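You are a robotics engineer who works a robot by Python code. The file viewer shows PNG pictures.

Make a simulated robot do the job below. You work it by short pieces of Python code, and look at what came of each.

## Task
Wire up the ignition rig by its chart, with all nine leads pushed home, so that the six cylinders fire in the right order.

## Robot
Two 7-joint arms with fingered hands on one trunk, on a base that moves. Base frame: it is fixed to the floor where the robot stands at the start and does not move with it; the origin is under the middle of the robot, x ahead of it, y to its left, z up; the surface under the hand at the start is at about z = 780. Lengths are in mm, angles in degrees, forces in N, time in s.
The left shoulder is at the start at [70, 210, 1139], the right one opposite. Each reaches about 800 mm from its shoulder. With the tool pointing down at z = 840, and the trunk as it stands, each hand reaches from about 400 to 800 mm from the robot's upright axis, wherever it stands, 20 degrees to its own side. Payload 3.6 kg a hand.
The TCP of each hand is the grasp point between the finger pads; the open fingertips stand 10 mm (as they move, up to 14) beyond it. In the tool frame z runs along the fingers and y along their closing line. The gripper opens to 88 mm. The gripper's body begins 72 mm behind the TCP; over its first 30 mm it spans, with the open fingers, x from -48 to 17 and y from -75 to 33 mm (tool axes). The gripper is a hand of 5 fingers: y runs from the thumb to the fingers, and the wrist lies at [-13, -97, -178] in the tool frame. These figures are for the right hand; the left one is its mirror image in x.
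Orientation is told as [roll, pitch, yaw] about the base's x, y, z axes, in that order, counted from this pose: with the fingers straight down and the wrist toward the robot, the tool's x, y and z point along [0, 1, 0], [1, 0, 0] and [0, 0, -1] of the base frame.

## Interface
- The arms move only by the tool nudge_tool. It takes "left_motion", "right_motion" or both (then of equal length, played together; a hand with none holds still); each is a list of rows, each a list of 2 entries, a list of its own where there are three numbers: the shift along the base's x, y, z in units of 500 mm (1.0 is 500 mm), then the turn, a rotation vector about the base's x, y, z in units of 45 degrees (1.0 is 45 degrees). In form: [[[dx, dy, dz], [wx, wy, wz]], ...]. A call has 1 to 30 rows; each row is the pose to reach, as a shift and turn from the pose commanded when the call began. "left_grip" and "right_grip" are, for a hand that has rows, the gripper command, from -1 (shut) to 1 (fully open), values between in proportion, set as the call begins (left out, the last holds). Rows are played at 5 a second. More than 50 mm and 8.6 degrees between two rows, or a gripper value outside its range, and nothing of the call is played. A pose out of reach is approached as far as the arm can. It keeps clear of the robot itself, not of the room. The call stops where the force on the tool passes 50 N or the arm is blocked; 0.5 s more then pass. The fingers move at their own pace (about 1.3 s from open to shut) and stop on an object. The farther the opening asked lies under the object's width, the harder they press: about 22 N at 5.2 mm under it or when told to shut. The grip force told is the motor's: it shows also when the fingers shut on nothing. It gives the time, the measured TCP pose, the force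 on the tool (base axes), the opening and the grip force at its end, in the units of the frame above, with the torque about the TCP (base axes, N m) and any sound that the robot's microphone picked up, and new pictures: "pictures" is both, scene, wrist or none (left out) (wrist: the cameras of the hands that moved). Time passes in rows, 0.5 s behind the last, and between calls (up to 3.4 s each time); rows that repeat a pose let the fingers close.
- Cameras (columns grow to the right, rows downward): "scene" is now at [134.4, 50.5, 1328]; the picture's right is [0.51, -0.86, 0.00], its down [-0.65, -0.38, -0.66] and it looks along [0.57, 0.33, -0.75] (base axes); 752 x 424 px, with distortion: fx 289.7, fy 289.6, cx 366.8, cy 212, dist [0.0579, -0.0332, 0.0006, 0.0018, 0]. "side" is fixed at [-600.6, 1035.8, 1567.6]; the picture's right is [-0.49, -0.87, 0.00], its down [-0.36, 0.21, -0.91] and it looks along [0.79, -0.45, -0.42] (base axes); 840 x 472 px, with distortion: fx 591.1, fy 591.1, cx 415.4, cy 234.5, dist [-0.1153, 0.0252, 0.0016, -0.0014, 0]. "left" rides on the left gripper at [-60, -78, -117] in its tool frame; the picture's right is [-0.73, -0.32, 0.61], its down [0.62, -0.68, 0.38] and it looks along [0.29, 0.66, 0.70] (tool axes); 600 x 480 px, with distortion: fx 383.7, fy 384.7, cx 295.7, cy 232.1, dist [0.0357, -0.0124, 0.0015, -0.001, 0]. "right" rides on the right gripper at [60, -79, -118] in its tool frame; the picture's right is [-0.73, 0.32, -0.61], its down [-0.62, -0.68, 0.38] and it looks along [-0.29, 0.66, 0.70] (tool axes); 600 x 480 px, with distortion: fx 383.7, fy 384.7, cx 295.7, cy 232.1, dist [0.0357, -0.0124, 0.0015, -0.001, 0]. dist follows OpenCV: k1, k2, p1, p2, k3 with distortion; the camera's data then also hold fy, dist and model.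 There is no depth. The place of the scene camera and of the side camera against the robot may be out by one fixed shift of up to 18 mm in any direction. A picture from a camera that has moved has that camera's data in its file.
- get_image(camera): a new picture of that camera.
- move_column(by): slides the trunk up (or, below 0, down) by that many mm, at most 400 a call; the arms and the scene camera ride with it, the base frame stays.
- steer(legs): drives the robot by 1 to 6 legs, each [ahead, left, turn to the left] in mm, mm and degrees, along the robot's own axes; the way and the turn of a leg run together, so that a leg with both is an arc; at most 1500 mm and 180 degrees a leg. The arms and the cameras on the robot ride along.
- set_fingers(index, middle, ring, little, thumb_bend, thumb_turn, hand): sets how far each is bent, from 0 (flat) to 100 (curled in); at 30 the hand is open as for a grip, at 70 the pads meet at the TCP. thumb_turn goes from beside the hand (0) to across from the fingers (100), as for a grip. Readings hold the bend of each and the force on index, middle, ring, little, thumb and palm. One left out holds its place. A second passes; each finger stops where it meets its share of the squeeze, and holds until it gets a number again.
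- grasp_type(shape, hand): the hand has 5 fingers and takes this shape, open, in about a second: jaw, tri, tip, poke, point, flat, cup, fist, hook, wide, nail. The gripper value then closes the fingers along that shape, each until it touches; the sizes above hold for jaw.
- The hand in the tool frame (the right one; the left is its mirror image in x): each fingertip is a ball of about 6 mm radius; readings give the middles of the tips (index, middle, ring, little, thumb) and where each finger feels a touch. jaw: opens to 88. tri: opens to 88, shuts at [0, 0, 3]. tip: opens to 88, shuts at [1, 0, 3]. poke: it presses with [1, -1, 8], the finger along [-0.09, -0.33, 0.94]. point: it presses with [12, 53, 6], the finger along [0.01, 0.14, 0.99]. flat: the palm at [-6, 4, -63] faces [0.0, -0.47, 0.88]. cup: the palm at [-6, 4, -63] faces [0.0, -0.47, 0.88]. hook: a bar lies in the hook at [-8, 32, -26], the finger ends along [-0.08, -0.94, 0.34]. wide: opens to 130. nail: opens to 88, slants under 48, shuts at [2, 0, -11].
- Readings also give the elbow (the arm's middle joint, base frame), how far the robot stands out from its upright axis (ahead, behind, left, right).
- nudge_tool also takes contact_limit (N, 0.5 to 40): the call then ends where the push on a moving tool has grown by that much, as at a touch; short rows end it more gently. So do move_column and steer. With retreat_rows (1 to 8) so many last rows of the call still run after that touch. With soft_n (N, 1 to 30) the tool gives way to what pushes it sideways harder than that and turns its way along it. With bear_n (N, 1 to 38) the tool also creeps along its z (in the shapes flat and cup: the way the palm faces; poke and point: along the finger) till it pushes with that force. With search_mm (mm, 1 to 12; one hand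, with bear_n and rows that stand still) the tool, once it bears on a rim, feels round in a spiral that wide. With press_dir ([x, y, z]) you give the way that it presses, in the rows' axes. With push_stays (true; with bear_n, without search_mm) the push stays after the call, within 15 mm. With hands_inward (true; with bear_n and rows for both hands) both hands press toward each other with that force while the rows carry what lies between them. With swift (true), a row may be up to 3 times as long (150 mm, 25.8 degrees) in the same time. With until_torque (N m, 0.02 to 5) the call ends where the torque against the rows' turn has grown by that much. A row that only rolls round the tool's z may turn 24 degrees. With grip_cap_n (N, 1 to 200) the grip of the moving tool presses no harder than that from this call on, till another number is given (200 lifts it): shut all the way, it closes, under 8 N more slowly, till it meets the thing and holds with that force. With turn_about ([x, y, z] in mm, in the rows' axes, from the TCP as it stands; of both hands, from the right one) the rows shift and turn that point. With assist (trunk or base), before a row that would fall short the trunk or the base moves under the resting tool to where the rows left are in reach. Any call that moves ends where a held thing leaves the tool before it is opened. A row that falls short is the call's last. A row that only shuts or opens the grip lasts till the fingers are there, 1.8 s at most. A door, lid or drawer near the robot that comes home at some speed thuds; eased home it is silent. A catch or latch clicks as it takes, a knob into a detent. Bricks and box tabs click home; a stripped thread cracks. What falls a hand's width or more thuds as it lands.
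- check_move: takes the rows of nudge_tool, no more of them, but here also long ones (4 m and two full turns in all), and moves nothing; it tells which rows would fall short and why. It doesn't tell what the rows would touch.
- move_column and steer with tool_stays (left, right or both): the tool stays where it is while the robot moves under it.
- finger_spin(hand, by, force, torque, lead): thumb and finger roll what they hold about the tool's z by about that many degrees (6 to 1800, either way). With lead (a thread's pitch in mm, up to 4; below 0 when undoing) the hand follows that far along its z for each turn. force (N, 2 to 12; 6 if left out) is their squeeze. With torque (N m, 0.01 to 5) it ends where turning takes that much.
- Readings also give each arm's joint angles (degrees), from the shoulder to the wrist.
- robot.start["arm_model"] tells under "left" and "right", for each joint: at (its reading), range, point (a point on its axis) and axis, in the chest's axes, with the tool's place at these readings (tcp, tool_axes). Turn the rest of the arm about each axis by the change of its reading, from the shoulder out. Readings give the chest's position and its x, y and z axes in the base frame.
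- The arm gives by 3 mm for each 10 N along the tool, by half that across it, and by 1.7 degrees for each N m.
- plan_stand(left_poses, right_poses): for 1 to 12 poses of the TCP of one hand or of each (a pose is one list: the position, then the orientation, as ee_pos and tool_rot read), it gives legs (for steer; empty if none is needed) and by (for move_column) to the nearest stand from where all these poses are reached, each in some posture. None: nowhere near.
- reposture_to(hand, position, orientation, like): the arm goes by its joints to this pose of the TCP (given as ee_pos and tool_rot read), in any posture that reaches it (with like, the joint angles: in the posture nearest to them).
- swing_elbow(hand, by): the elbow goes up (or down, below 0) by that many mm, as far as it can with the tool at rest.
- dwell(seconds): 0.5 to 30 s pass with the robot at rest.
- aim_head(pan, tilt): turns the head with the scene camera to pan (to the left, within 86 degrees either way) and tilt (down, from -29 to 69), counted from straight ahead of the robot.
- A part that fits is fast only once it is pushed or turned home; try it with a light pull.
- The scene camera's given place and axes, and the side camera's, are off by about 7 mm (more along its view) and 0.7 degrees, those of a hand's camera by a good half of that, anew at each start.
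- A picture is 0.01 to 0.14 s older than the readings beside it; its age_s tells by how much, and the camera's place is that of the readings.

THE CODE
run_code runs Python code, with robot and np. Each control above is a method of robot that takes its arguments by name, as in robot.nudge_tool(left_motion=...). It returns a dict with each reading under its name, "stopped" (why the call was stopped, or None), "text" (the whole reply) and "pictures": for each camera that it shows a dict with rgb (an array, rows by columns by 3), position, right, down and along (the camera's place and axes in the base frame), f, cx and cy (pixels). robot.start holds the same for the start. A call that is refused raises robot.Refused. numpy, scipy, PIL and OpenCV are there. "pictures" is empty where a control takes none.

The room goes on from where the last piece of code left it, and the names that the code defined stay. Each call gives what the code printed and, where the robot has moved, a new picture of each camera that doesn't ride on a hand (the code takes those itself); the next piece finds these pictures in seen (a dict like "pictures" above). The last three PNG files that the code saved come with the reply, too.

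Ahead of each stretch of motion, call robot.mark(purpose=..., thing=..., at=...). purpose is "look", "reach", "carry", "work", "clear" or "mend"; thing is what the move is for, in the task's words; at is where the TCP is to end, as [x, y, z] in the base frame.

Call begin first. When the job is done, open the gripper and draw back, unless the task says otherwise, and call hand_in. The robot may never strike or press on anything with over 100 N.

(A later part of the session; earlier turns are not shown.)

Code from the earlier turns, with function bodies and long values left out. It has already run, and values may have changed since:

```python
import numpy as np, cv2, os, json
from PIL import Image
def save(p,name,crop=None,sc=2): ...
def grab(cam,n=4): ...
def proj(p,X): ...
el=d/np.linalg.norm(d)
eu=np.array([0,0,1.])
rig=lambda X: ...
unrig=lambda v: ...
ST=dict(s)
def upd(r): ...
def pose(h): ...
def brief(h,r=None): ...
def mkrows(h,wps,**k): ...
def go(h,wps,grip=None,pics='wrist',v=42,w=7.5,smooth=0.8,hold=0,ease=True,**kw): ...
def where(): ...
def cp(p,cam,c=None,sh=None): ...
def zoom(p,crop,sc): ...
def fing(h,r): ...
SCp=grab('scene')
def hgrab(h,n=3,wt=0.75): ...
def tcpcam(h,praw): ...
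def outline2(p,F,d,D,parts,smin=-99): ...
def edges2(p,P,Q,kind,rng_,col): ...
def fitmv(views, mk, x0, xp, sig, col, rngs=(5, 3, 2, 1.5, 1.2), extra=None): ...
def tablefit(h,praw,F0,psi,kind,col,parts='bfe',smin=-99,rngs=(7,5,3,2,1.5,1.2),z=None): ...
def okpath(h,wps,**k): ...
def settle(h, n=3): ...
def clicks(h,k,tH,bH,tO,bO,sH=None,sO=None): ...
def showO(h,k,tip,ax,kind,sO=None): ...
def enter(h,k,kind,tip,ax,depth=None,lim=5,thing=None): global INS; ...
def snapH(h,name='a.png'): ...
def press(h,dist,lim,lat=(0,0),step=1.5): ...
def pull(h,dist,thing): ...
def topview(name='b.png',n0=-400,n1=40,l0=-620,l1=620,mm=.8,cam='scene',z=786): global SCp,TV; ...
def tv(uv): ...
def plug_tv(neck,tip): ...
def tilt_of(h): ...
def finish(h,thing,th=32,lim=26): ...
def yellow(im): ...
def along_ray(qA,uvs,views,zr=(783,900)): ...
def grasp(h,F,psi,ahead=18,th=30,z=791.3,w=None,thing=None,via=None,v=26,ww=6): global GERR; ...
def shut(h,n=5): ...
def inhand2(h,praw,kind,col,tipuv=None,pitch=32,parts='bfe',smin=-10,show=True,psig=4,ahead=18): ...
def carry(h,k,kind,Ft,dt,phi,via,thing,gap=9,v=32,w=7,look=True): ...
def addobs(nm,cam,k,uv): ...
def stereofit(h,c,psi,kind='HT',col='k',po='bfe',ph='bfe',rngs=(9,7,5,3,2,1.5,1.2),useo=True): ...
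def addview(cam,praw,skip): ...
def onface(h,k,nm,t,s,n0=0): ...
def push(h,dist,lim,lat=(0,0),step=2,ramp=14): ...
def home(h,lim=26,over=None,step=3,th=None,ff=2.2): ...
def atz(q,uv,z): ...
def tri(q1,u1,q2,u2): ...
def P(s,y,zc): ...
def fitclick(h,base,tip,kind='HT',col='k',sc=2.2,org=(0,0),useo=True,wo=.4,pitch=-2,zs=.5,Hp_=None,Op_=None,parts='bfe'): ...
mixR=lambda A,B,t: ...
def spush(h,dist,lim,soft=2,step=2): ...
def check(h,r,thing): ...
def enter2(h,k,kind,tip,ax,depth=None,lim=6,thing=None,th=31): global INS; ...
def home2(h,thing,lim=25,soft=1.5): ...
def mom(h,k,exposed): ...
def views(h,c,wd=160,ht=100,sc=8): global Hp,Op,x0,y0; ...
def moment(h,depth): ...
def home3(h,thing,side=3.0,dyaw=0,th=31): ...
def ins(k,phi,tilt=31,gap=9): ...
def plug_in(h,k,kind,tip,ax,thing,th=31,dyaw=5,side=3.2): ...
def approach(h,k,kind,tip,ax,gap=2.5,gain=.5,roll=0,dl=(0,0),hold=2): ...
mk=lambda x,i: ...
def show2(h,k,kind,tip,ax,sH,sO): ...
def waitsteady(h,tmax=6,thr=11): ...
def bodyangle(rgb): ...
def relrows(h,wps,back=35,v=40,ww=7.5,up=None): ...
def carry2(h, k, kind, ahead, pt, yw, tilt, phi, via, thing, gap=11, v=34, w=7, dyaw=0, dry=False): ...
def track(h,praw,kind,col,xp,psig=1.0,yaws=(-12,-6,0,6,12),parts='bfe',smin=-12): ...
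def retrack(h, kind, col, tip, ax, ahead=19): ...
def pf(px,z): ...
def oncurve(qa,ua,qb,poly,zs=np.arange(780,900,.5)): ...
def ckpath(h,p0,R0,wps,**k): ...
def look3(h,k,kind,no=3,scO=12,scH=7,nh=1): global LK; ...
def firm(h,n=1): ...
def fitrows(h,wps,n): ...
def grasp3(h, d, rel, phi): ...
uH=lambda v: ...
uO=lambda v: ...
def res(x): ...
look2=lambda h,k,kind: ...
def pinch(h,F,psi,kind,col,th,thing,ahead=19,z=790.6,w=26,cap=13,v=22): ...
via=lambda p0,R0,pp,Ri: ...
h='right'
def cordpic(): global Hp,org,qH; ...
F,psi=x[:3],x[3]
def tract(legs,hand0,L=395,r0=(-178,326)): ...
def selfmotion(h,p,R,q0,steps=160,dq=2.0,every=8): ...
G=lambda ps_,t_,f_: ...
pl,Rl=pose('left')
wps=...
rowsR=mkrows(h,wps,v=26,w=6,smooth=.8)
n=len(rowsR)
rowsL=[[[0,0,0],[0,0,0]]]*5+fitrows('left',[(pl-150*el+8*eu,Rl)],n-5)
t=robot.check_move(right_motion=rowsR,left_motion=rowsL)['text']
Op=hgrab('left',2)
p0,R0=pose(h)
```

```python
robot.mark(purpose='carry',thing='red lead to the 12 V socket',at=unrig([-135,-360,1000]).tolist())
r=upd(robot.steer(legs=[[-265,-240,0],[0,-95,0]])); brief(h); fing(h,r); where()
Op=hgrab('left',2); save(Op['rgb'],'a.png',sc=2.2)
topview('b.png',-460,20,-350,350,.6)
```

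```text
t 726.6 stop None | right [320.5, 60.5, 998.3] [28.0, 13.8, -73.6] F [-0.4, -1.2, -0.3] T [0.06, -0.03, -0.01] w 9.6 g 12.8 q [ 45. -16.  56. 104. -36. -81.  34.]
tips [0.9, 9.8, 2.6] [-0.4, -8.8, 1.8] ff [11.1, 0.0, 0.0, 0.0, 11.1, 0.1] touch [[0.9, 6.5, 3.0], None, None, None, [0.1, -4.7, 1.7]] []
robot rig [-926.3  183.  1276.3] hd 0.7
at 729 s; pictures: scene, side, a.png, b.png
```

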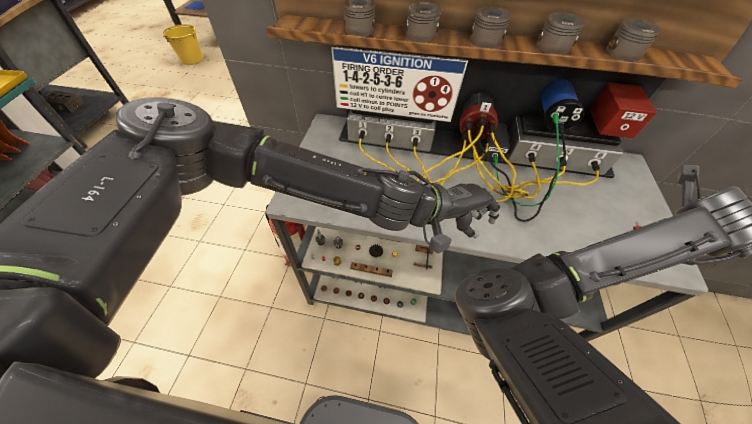

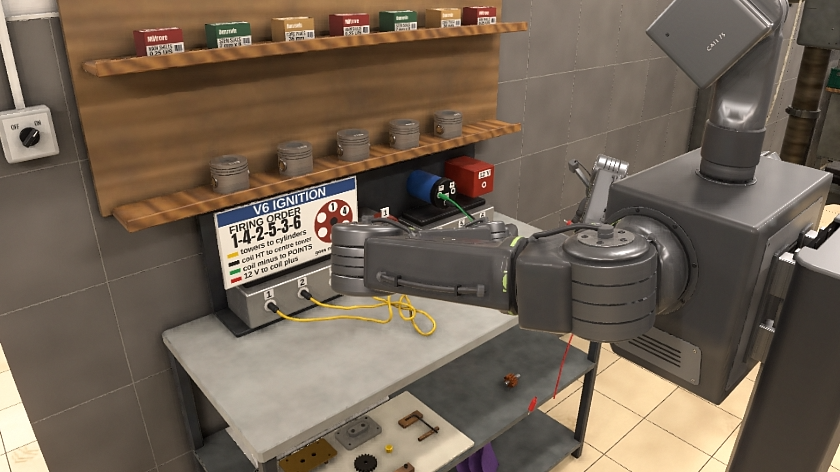

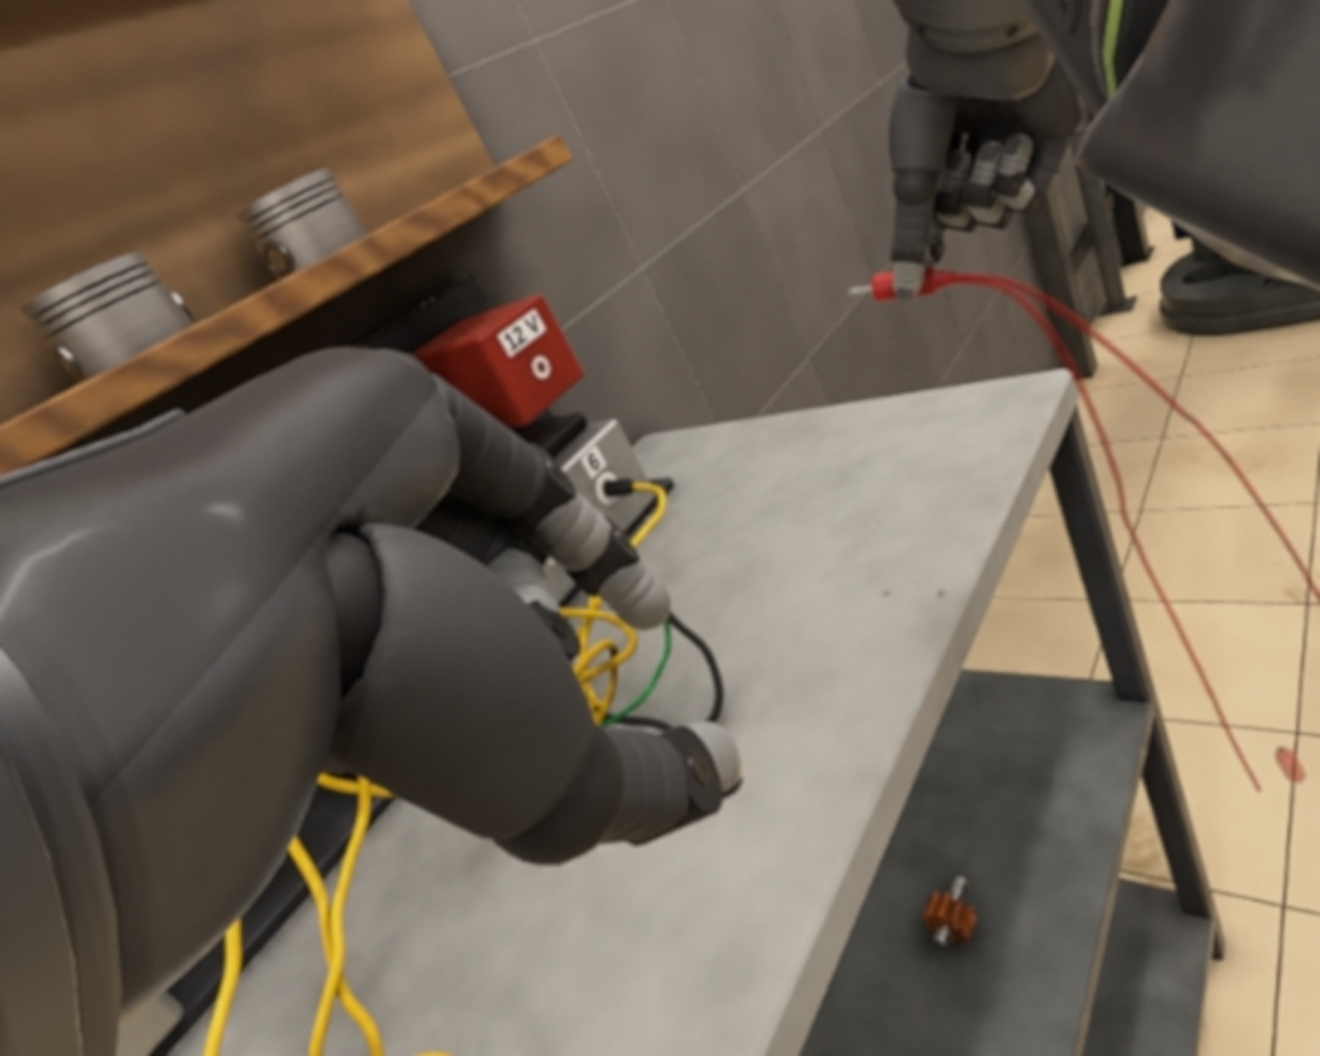

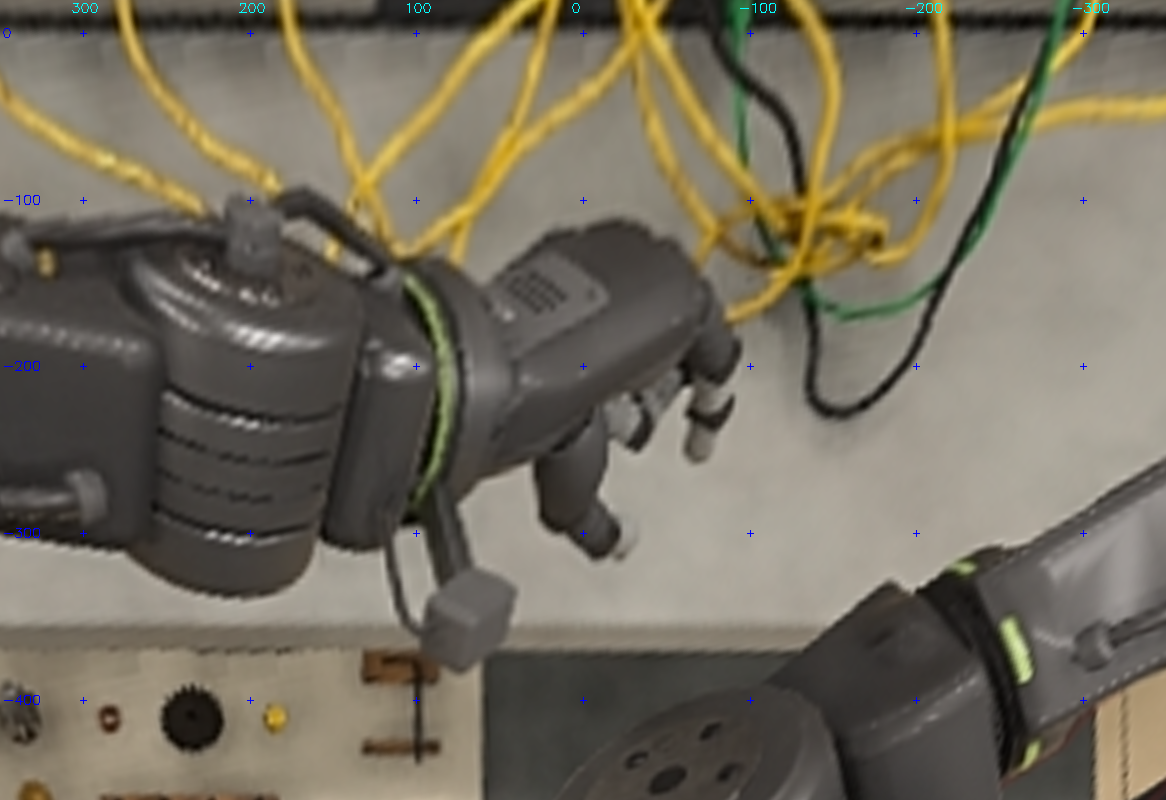

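```python
print(ST['trunk travel left (down, up)'])
for i in range(2):
    S_=grab('side',1); qS=cp(S_,'side'); Op=hgrab('left',1)
    save(S_['rgb'],f's{i}.png',sc=1.6)
save(Op['rgb'],'a.png',sc=2.2)
p0,R0=pose(h); print(rig(p0),proj(qS,p0)[0])
```

```text
[-812.0, 128.0]
[-395.2 -256.8  998.3] [575.9 224.4]
at 734 s; pictures: s0.png, s1.png, a.png
```

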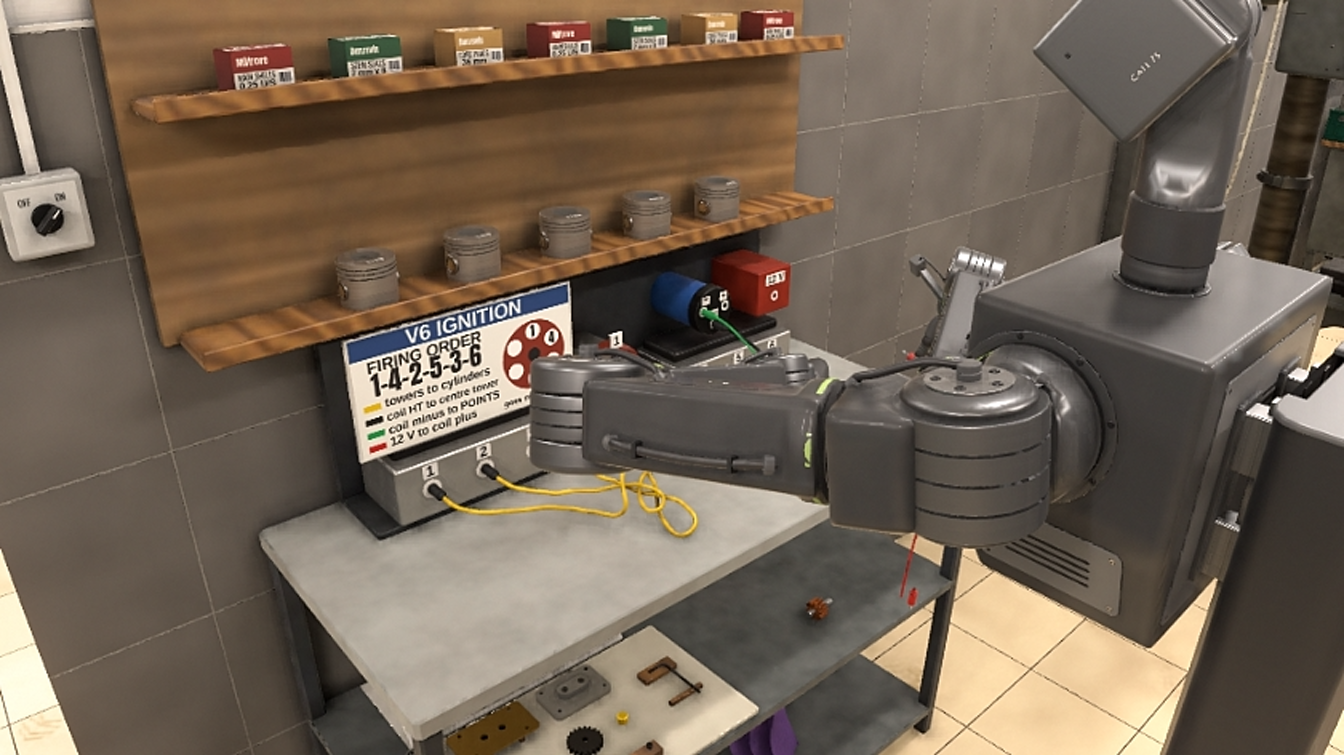

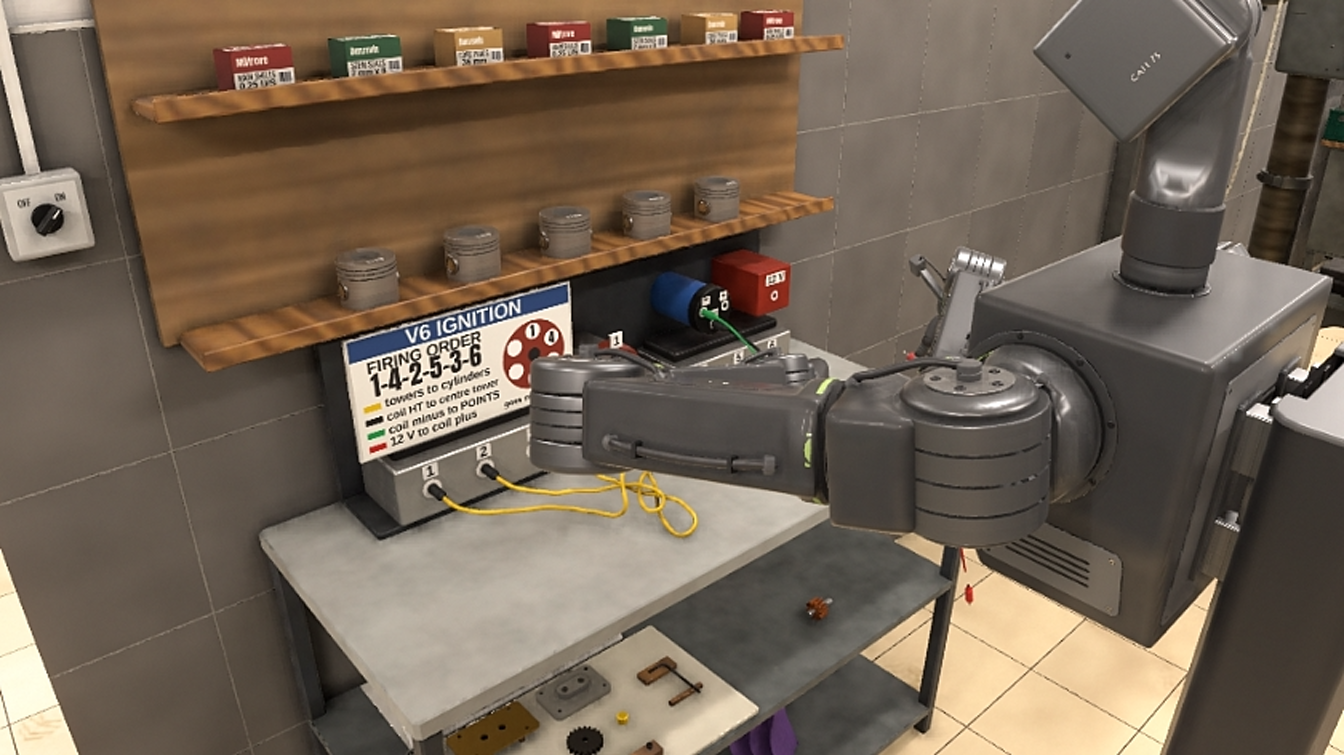

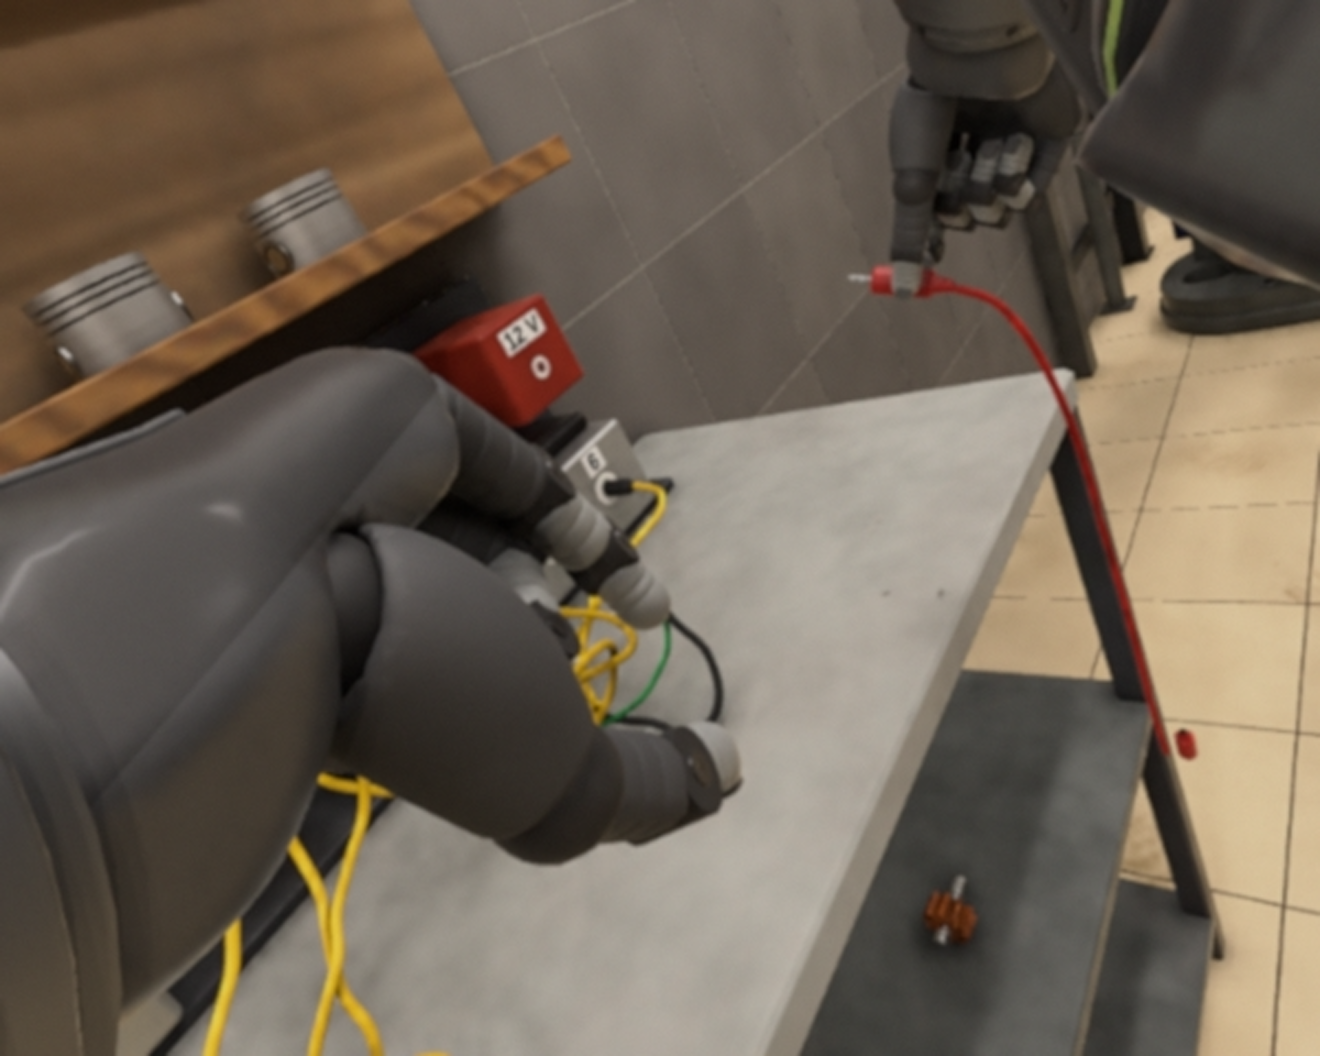

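```python
robot.mark(purpose='mend',thing='red lead: let its dangling end settle',at=pose(h)[0].tolist())
r=upd(robot.dwell(seconds=8)); brief(h); fing(h,r)
def redblob(img,box):
    x0,y0,x1,y1=box; a=img[y0:y1,x0:x1].astype(float); m=(a[...,0]>1.6*a[...,1])&(a[...,0]>1.6*a[...,2])&(a[...,0]>90)
    m=cv2.erode(m.astype(np.uint8),np.ones((3,3),np.uint8))>0
    ys,xs=np.nonzero(m); return (round(xs.mean()+x0,1),round(ys.mean()+y0,1),len(xs)) if len(xs) else None
for i in range(5):
    S_=robot.get_image(camera='side'); S_=S_['pictures']['side'] if 'pictures' in S_ else S_
    print(redblob(S_['rgb'],(530,345,640,430)))
Op=hgrab('left',1); save(Op['rgb'],'a.png',sc=2.2); S_=grab('side',1); save(S_['rgb'],'b.png',sc=1.6)
```

```text
t 742.2 stop None | right [320.7, 62.2, 998.9] [28.1, 13.6, -73.5] F [-0.6, -0.8, 0.1] T [-0.03, -0.01, -0.03] w 10.0 g 13.1 q [ 45. -16.  56. 104. -36. -81.  34.]
tips [3.9, 9.4, 2.6] [1.8, -9.2, 1.7] ff [11.2, 0.0, 0.1, 0.1, 11.1, 0.0] touch [[3.8, 6.9, 3.0], None, None, None, [3.0, -4.9, 2.0]] []
(np.float64(582.0), np.float64(370.7), 21)
(np.float64(556.0), np.float64(367.8), 38)
(np.float64(547.4), np.float64(383.6), 31)
(np.float64(560.0), np.float64(399.1), 28)
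(np.float64(573.1), np.float64(402.8), 36)
at 745 s; pictures: scene, side, a.png, b.png
```

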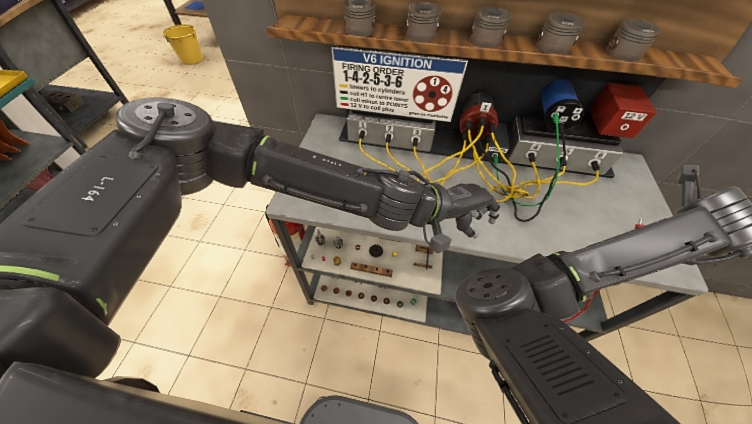

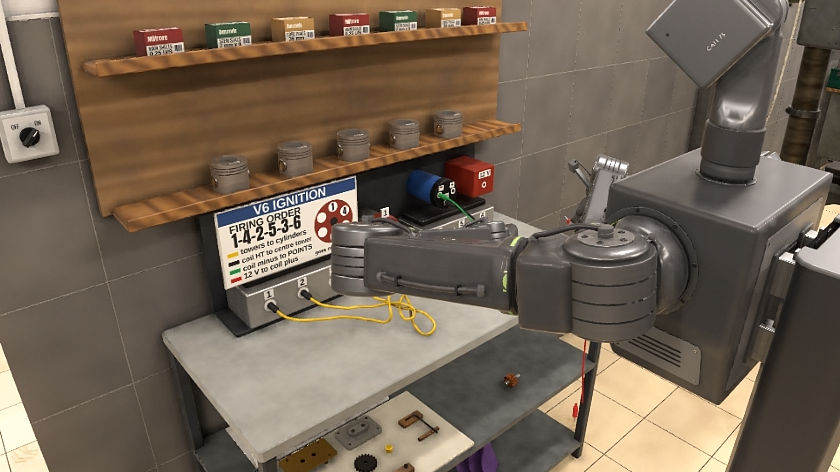

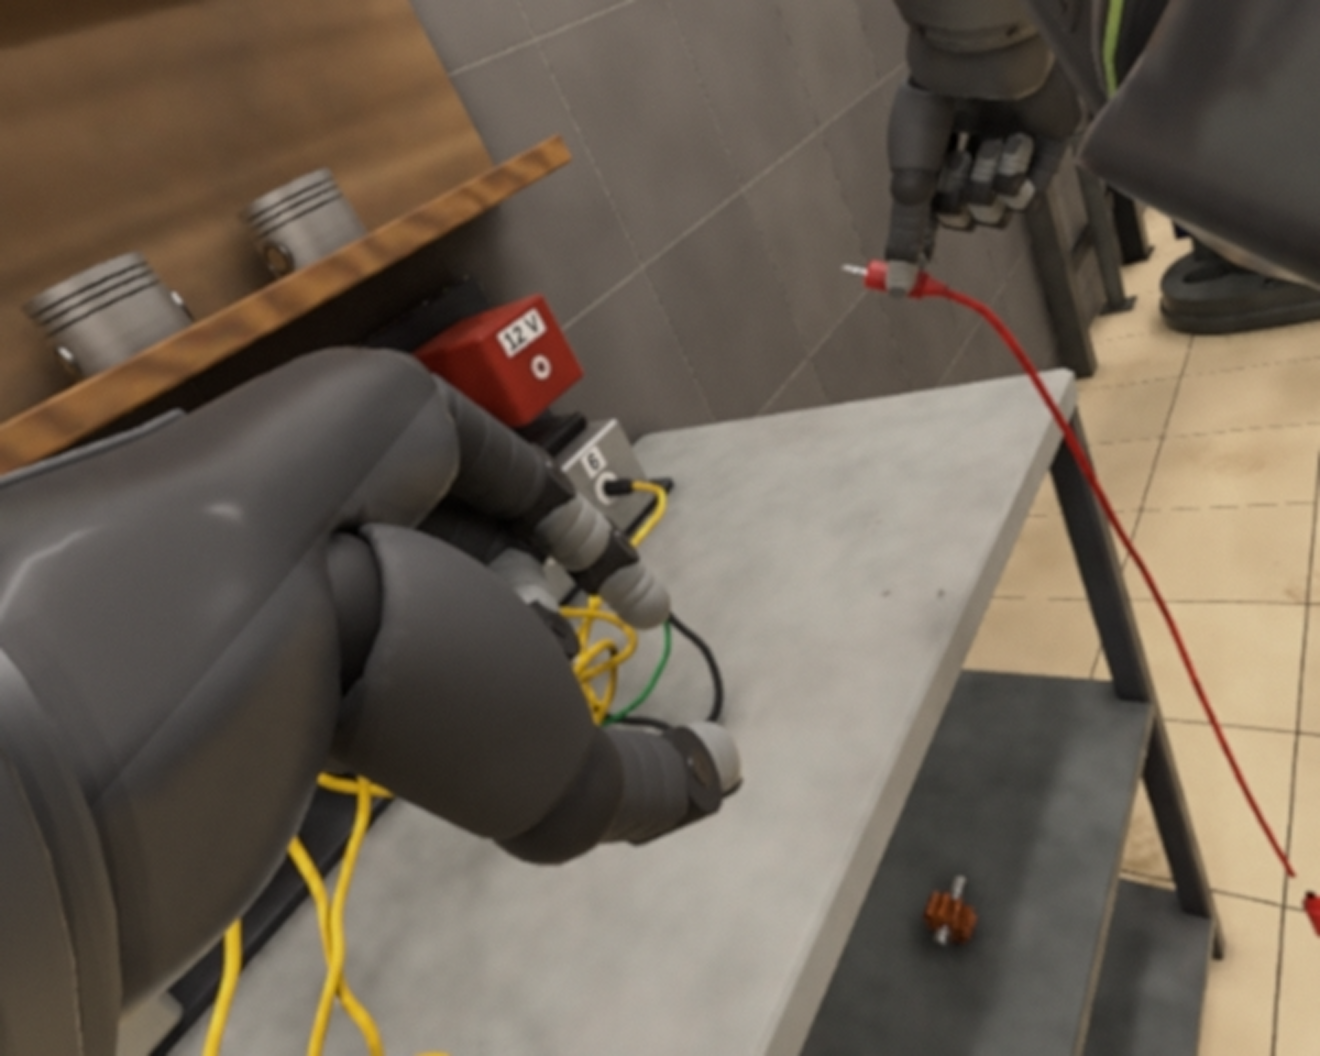

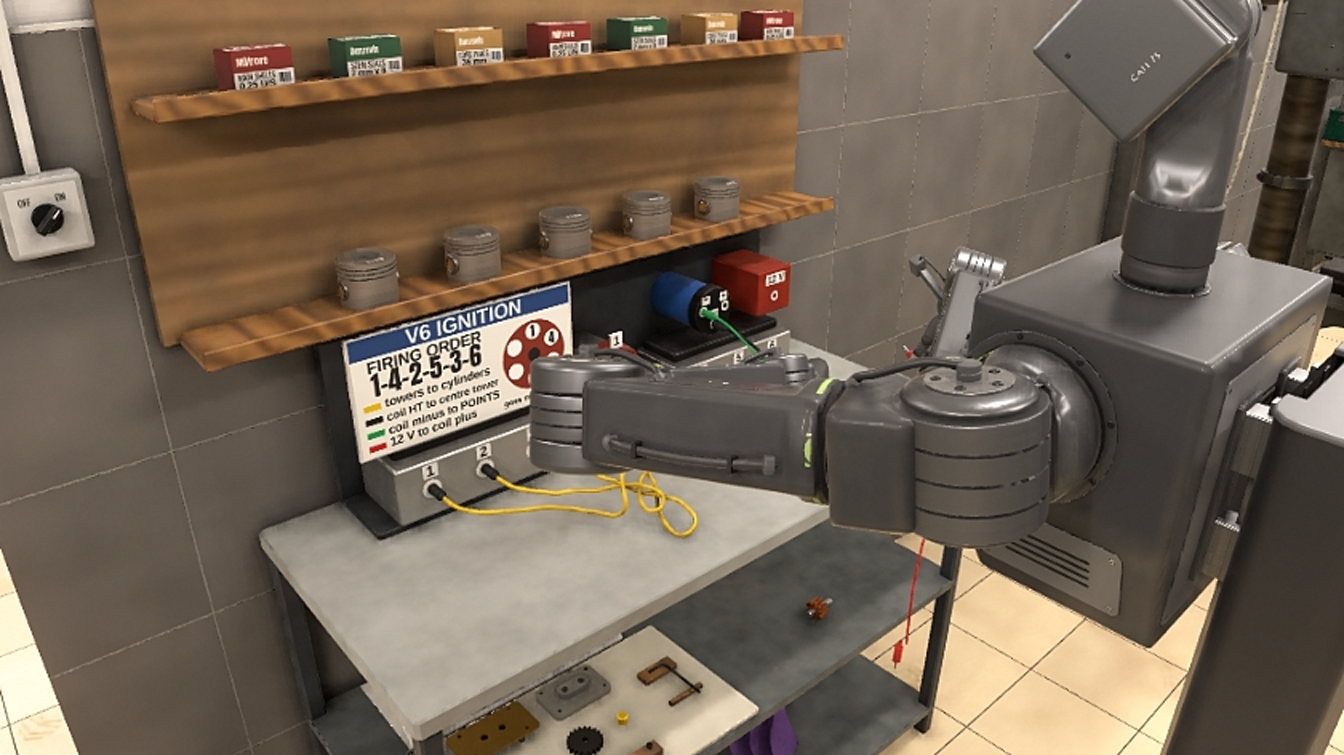

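```python
qS=cp(S_,'side')
for z in (450,480,510,540): print(z,proj(qS,unrig([-440,-262,z]))[0])
p0,R0=pose(h)
for nm,(ps_,t_,f_) in {'1':(30,75,0),'2':(45,75,0),'3':(20,90,0),'4':(45,100,0),'5':(20,65,10)}.items():
    Rt=G(ps_,t_,f_)
    A=[(unrig([-320,-230,1040]),mixR(R0,Rt,.35)),(unrig([-190,-50,1110]),Rt)]
    B=[(unrig([-215,-20,1300]),Rt)]
    C=[(unrig([-230,-160,1200]),mixR(R0,Rt,.7)),(unrig([-230,-300,1020]),G(5,32,14))]
    print(nm,okpath(h,A+B+C,v=48,w=8.3))
```

```text
450 [566.1 410.9]
480 [567.4 402.4]
510 [568.8 393.8]
540 [570.1 385.1]
1 (21, 'every row is in reach')
2 (21, 'every row is in reach')
3 (22, 'every row is in reach')
4 (25, 'every row is in reach')
5 (21, 'every row is in reach')
at 749 s; pictures: scene, side
```

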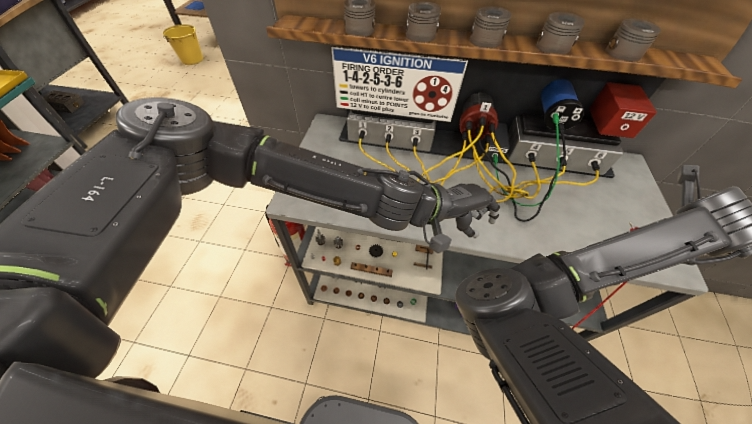

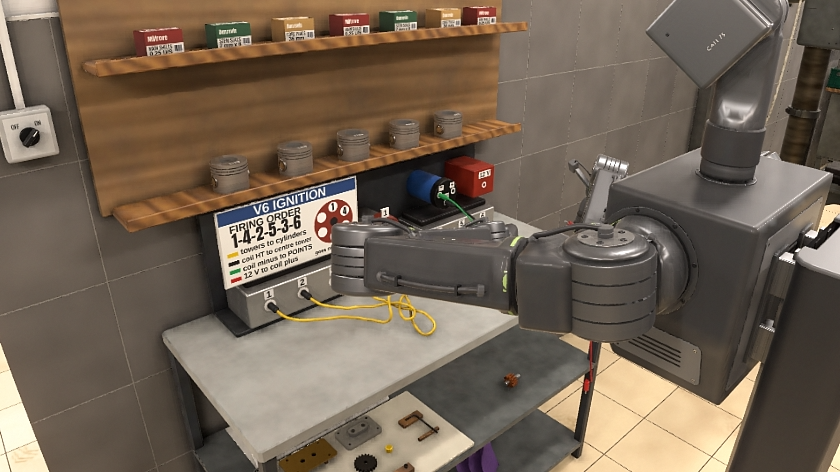

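```python
p0,R0=pose(h); Rt=G(40,80,0)
A=[(unrig([-375,-150,1070]),mixR(R0,Rt,.55)),(unrig([-330,-60,1125]),mixR(R0,Rt,.9)),(unrig([-200,0,1150]),Rt)]
n,t=okpath(h,A+[(unrig([-215,10,1300]),Rt)],v=28,w=6); print(n,t)
if t.startswith('every'):
    robot.mark(purpose='mend',thing='red lead: draw its dangling end back onto the table',at=A[-1][0].tolist())
    r=go(h,A,v=28,w=6,hold=1,pics='none'); fing(h,r)
    Op=hgrab('left',1); save(Op['rgb'],'a.png',sc=2.2)
```

```text
22 right hand would fall short: row 2, 3, 4, 5, 6, 7, 8, 9, 10, 11, 12, 13, 14, 15, 16, 17, 18, 19, 20, 21, 22 (row 2: the arm would meet the robot's body; short by 16.0 mm and 4.0 degrees; another posture of the arm reaches the last pose; with assist the robot looks for a place from which the rows are in reach)
at 753 s; pictures: scene, side
```

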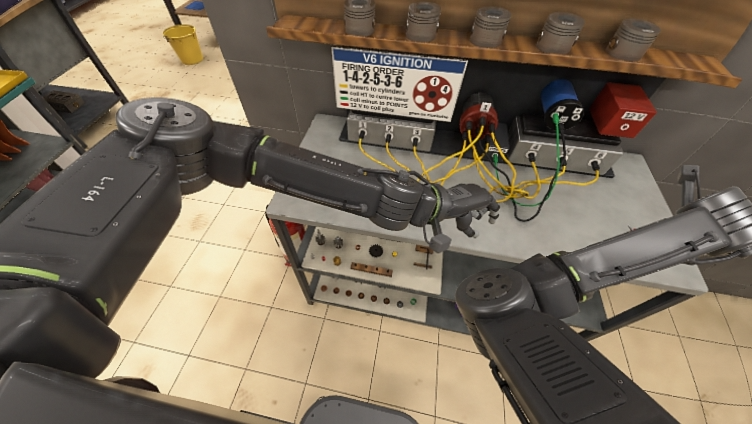

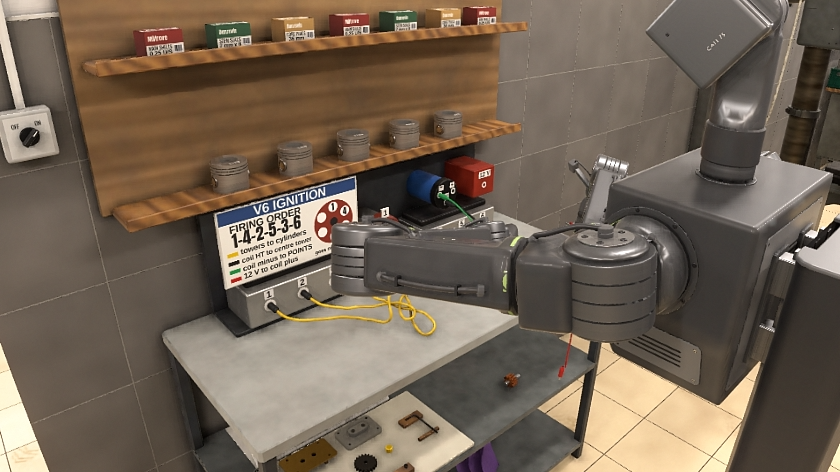

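```python
best_=None
for nm,(Rt,A_) in {
 'a':(G(40,80,0),[([-335,-230,1050],.4),([-315,-90,1120],.85)]),
 'b':(G(40,80,0),[([-320,-230,1040],.35),([-300,-70,1120],.9)]),
 'c':(G(40,80,0),[([-320,-230,1040],.35),([-270,-70,1120],.85)]),
 'd':(G(30,75,0),[([-320,-230,1040],.35),([-240,-70,1120],.85)]),
 }.items():
    A=[(unrig(p),mixR(R0,Rt,f)) for p,f in A_]+[(unrig([-200,10,1150]),Rt)]
    n,t=okpath(h,A+[(unrig([-215,20,1300]),Rt)],v=28,w=6); print(nm,n,t[:160])
    if t.startswith('every') and best_ is None: best_=(nm,A,Rt)
print(best_[0] if best_ else None)
```

```text
a 22 every row is in reach
b 22 every row is in reach
c 21 every row is in reach
d 21 every row is in reach
a
at 755 s; pictures: scene, side
```

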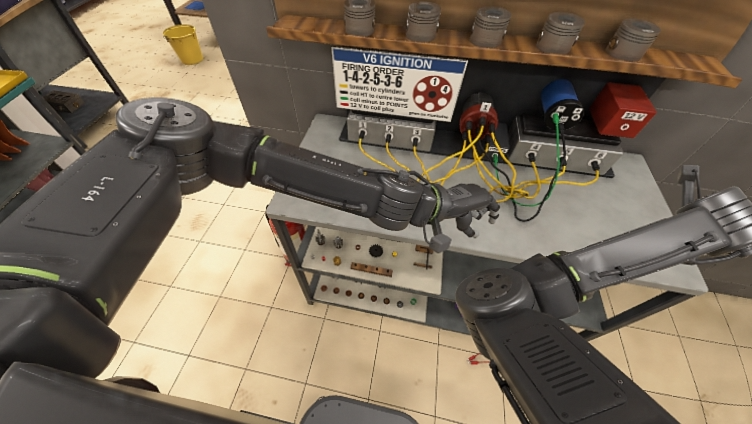

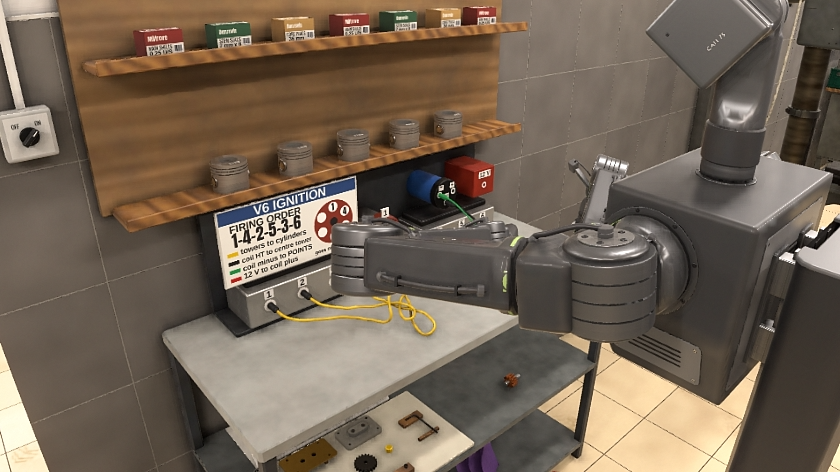

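```python
nm,A,Rt=best_
robot.mark(purpose='mend',thing='red lead: draw its dangling end back onto the table',at=A[-1][0].tolist())
r=go(h,A,v=28,w=6,hold=1,pics='none'); fing(h,r); print('elbow',rig(np.array(ST['right_elbow'])))
Op=hgrab('left',1); save(Op['rgb'],'a.png',sc=2.2); Hp=hgrab(h,1); save(Hp['rgb'],'b.png',sc=1.8)
```

```text
t 759.5 stop None | right [458.5, 359.8, 1149.9] [79.8, 0.1, -38.5] F [0.5, 0.2, 0.9] T [0.04, 0.02, 0.02] w 0.2 g 12.8 q [ 35.  12. -12.  90.   2. -40. 100.]
tips [3.9, -7.0, -1.1] [-5.4, 5.4, -1.8] ff [0.0, 0.1, 0.0, 0.1, 0.0, 0.0] touch None []
elbow [-660.9  -84.7 1047. ]
at 759 s; pictures: scene, side, a.png, b.png
```

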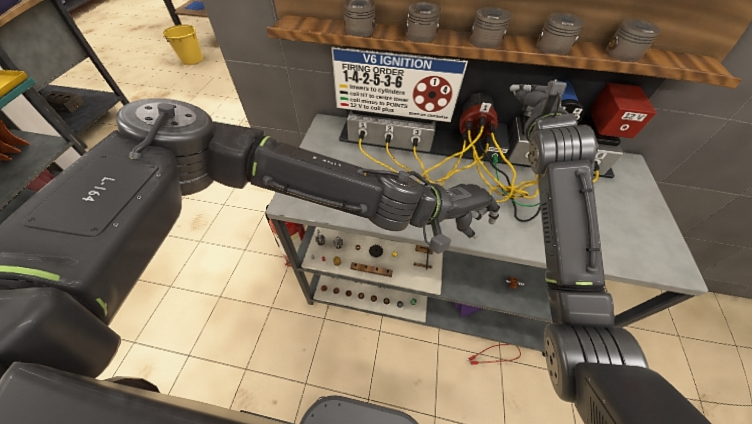

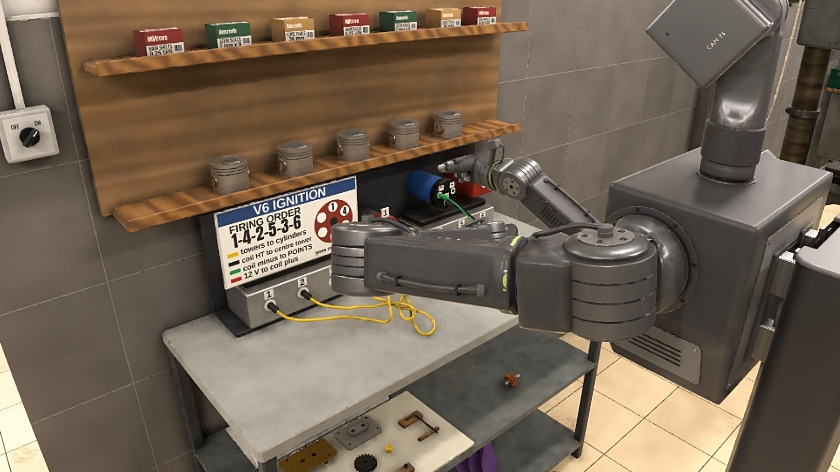

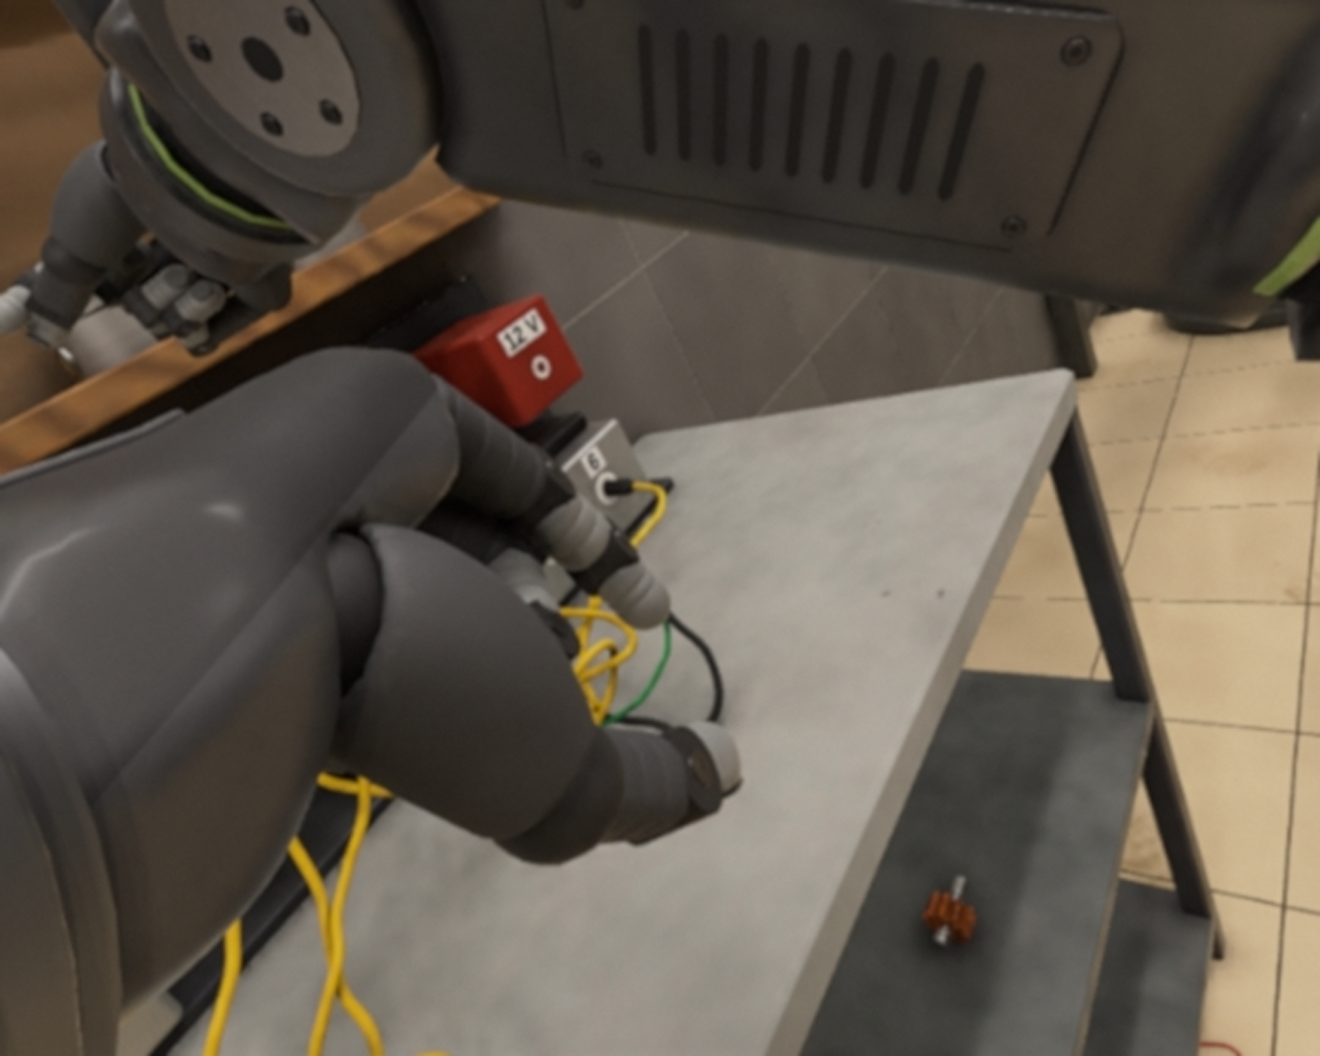

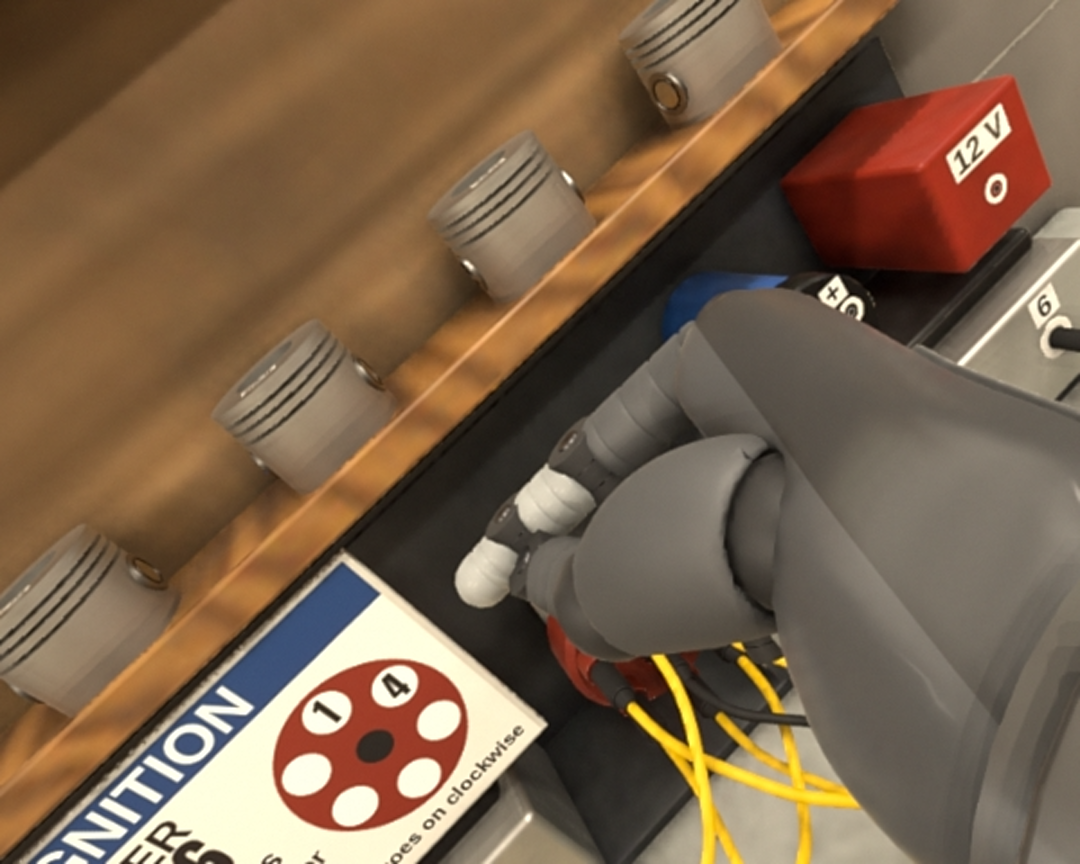

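```python
topview('b.png',-800,-150,-600,200,.8,z=6)
Image.fromarray(zoom(SCp,(440,320,560,390),10)).save('a.png')
print(robot.start.keys()); print(ST['stands out'],ST['trunk travel left (down, up)'],ST['chest position'])
```

```text
dict_keys(['stopped', 'text', 'time_s', 'left_ee_pos', 'left_tool_rot', 'left_wrist_force', 'left_wrist_torque', 'left_gripper_width', 'left_gripper_force', 'left_shape', 'left_bend', 'left_finger forces', 'left_fingertips', 'left_joint angles', 'left_elbow', 'right_ee_pos', 'right_tool_rot', 'right_wrist_force', 'right_wrist_torque', 'right_gripper_width', 'right_gripper_force', 'right_shape', 'right_bend', 'right_finger forces', 'right_fingertips', 'right_joint angles', 'right_elbow', 'trunk travel left (down, up)', 'robot x, y, heading', 'stands out', 'chest position', 'chest axes', 'head pan, tilt', 'pictures', 'arm_model'])
[735.0, 267.0, 354.0, 331.0] [-812.0, 128.0] [-284.0, 386.0, 1277.4]
at 759 s; pictures: b.png, a.png
```

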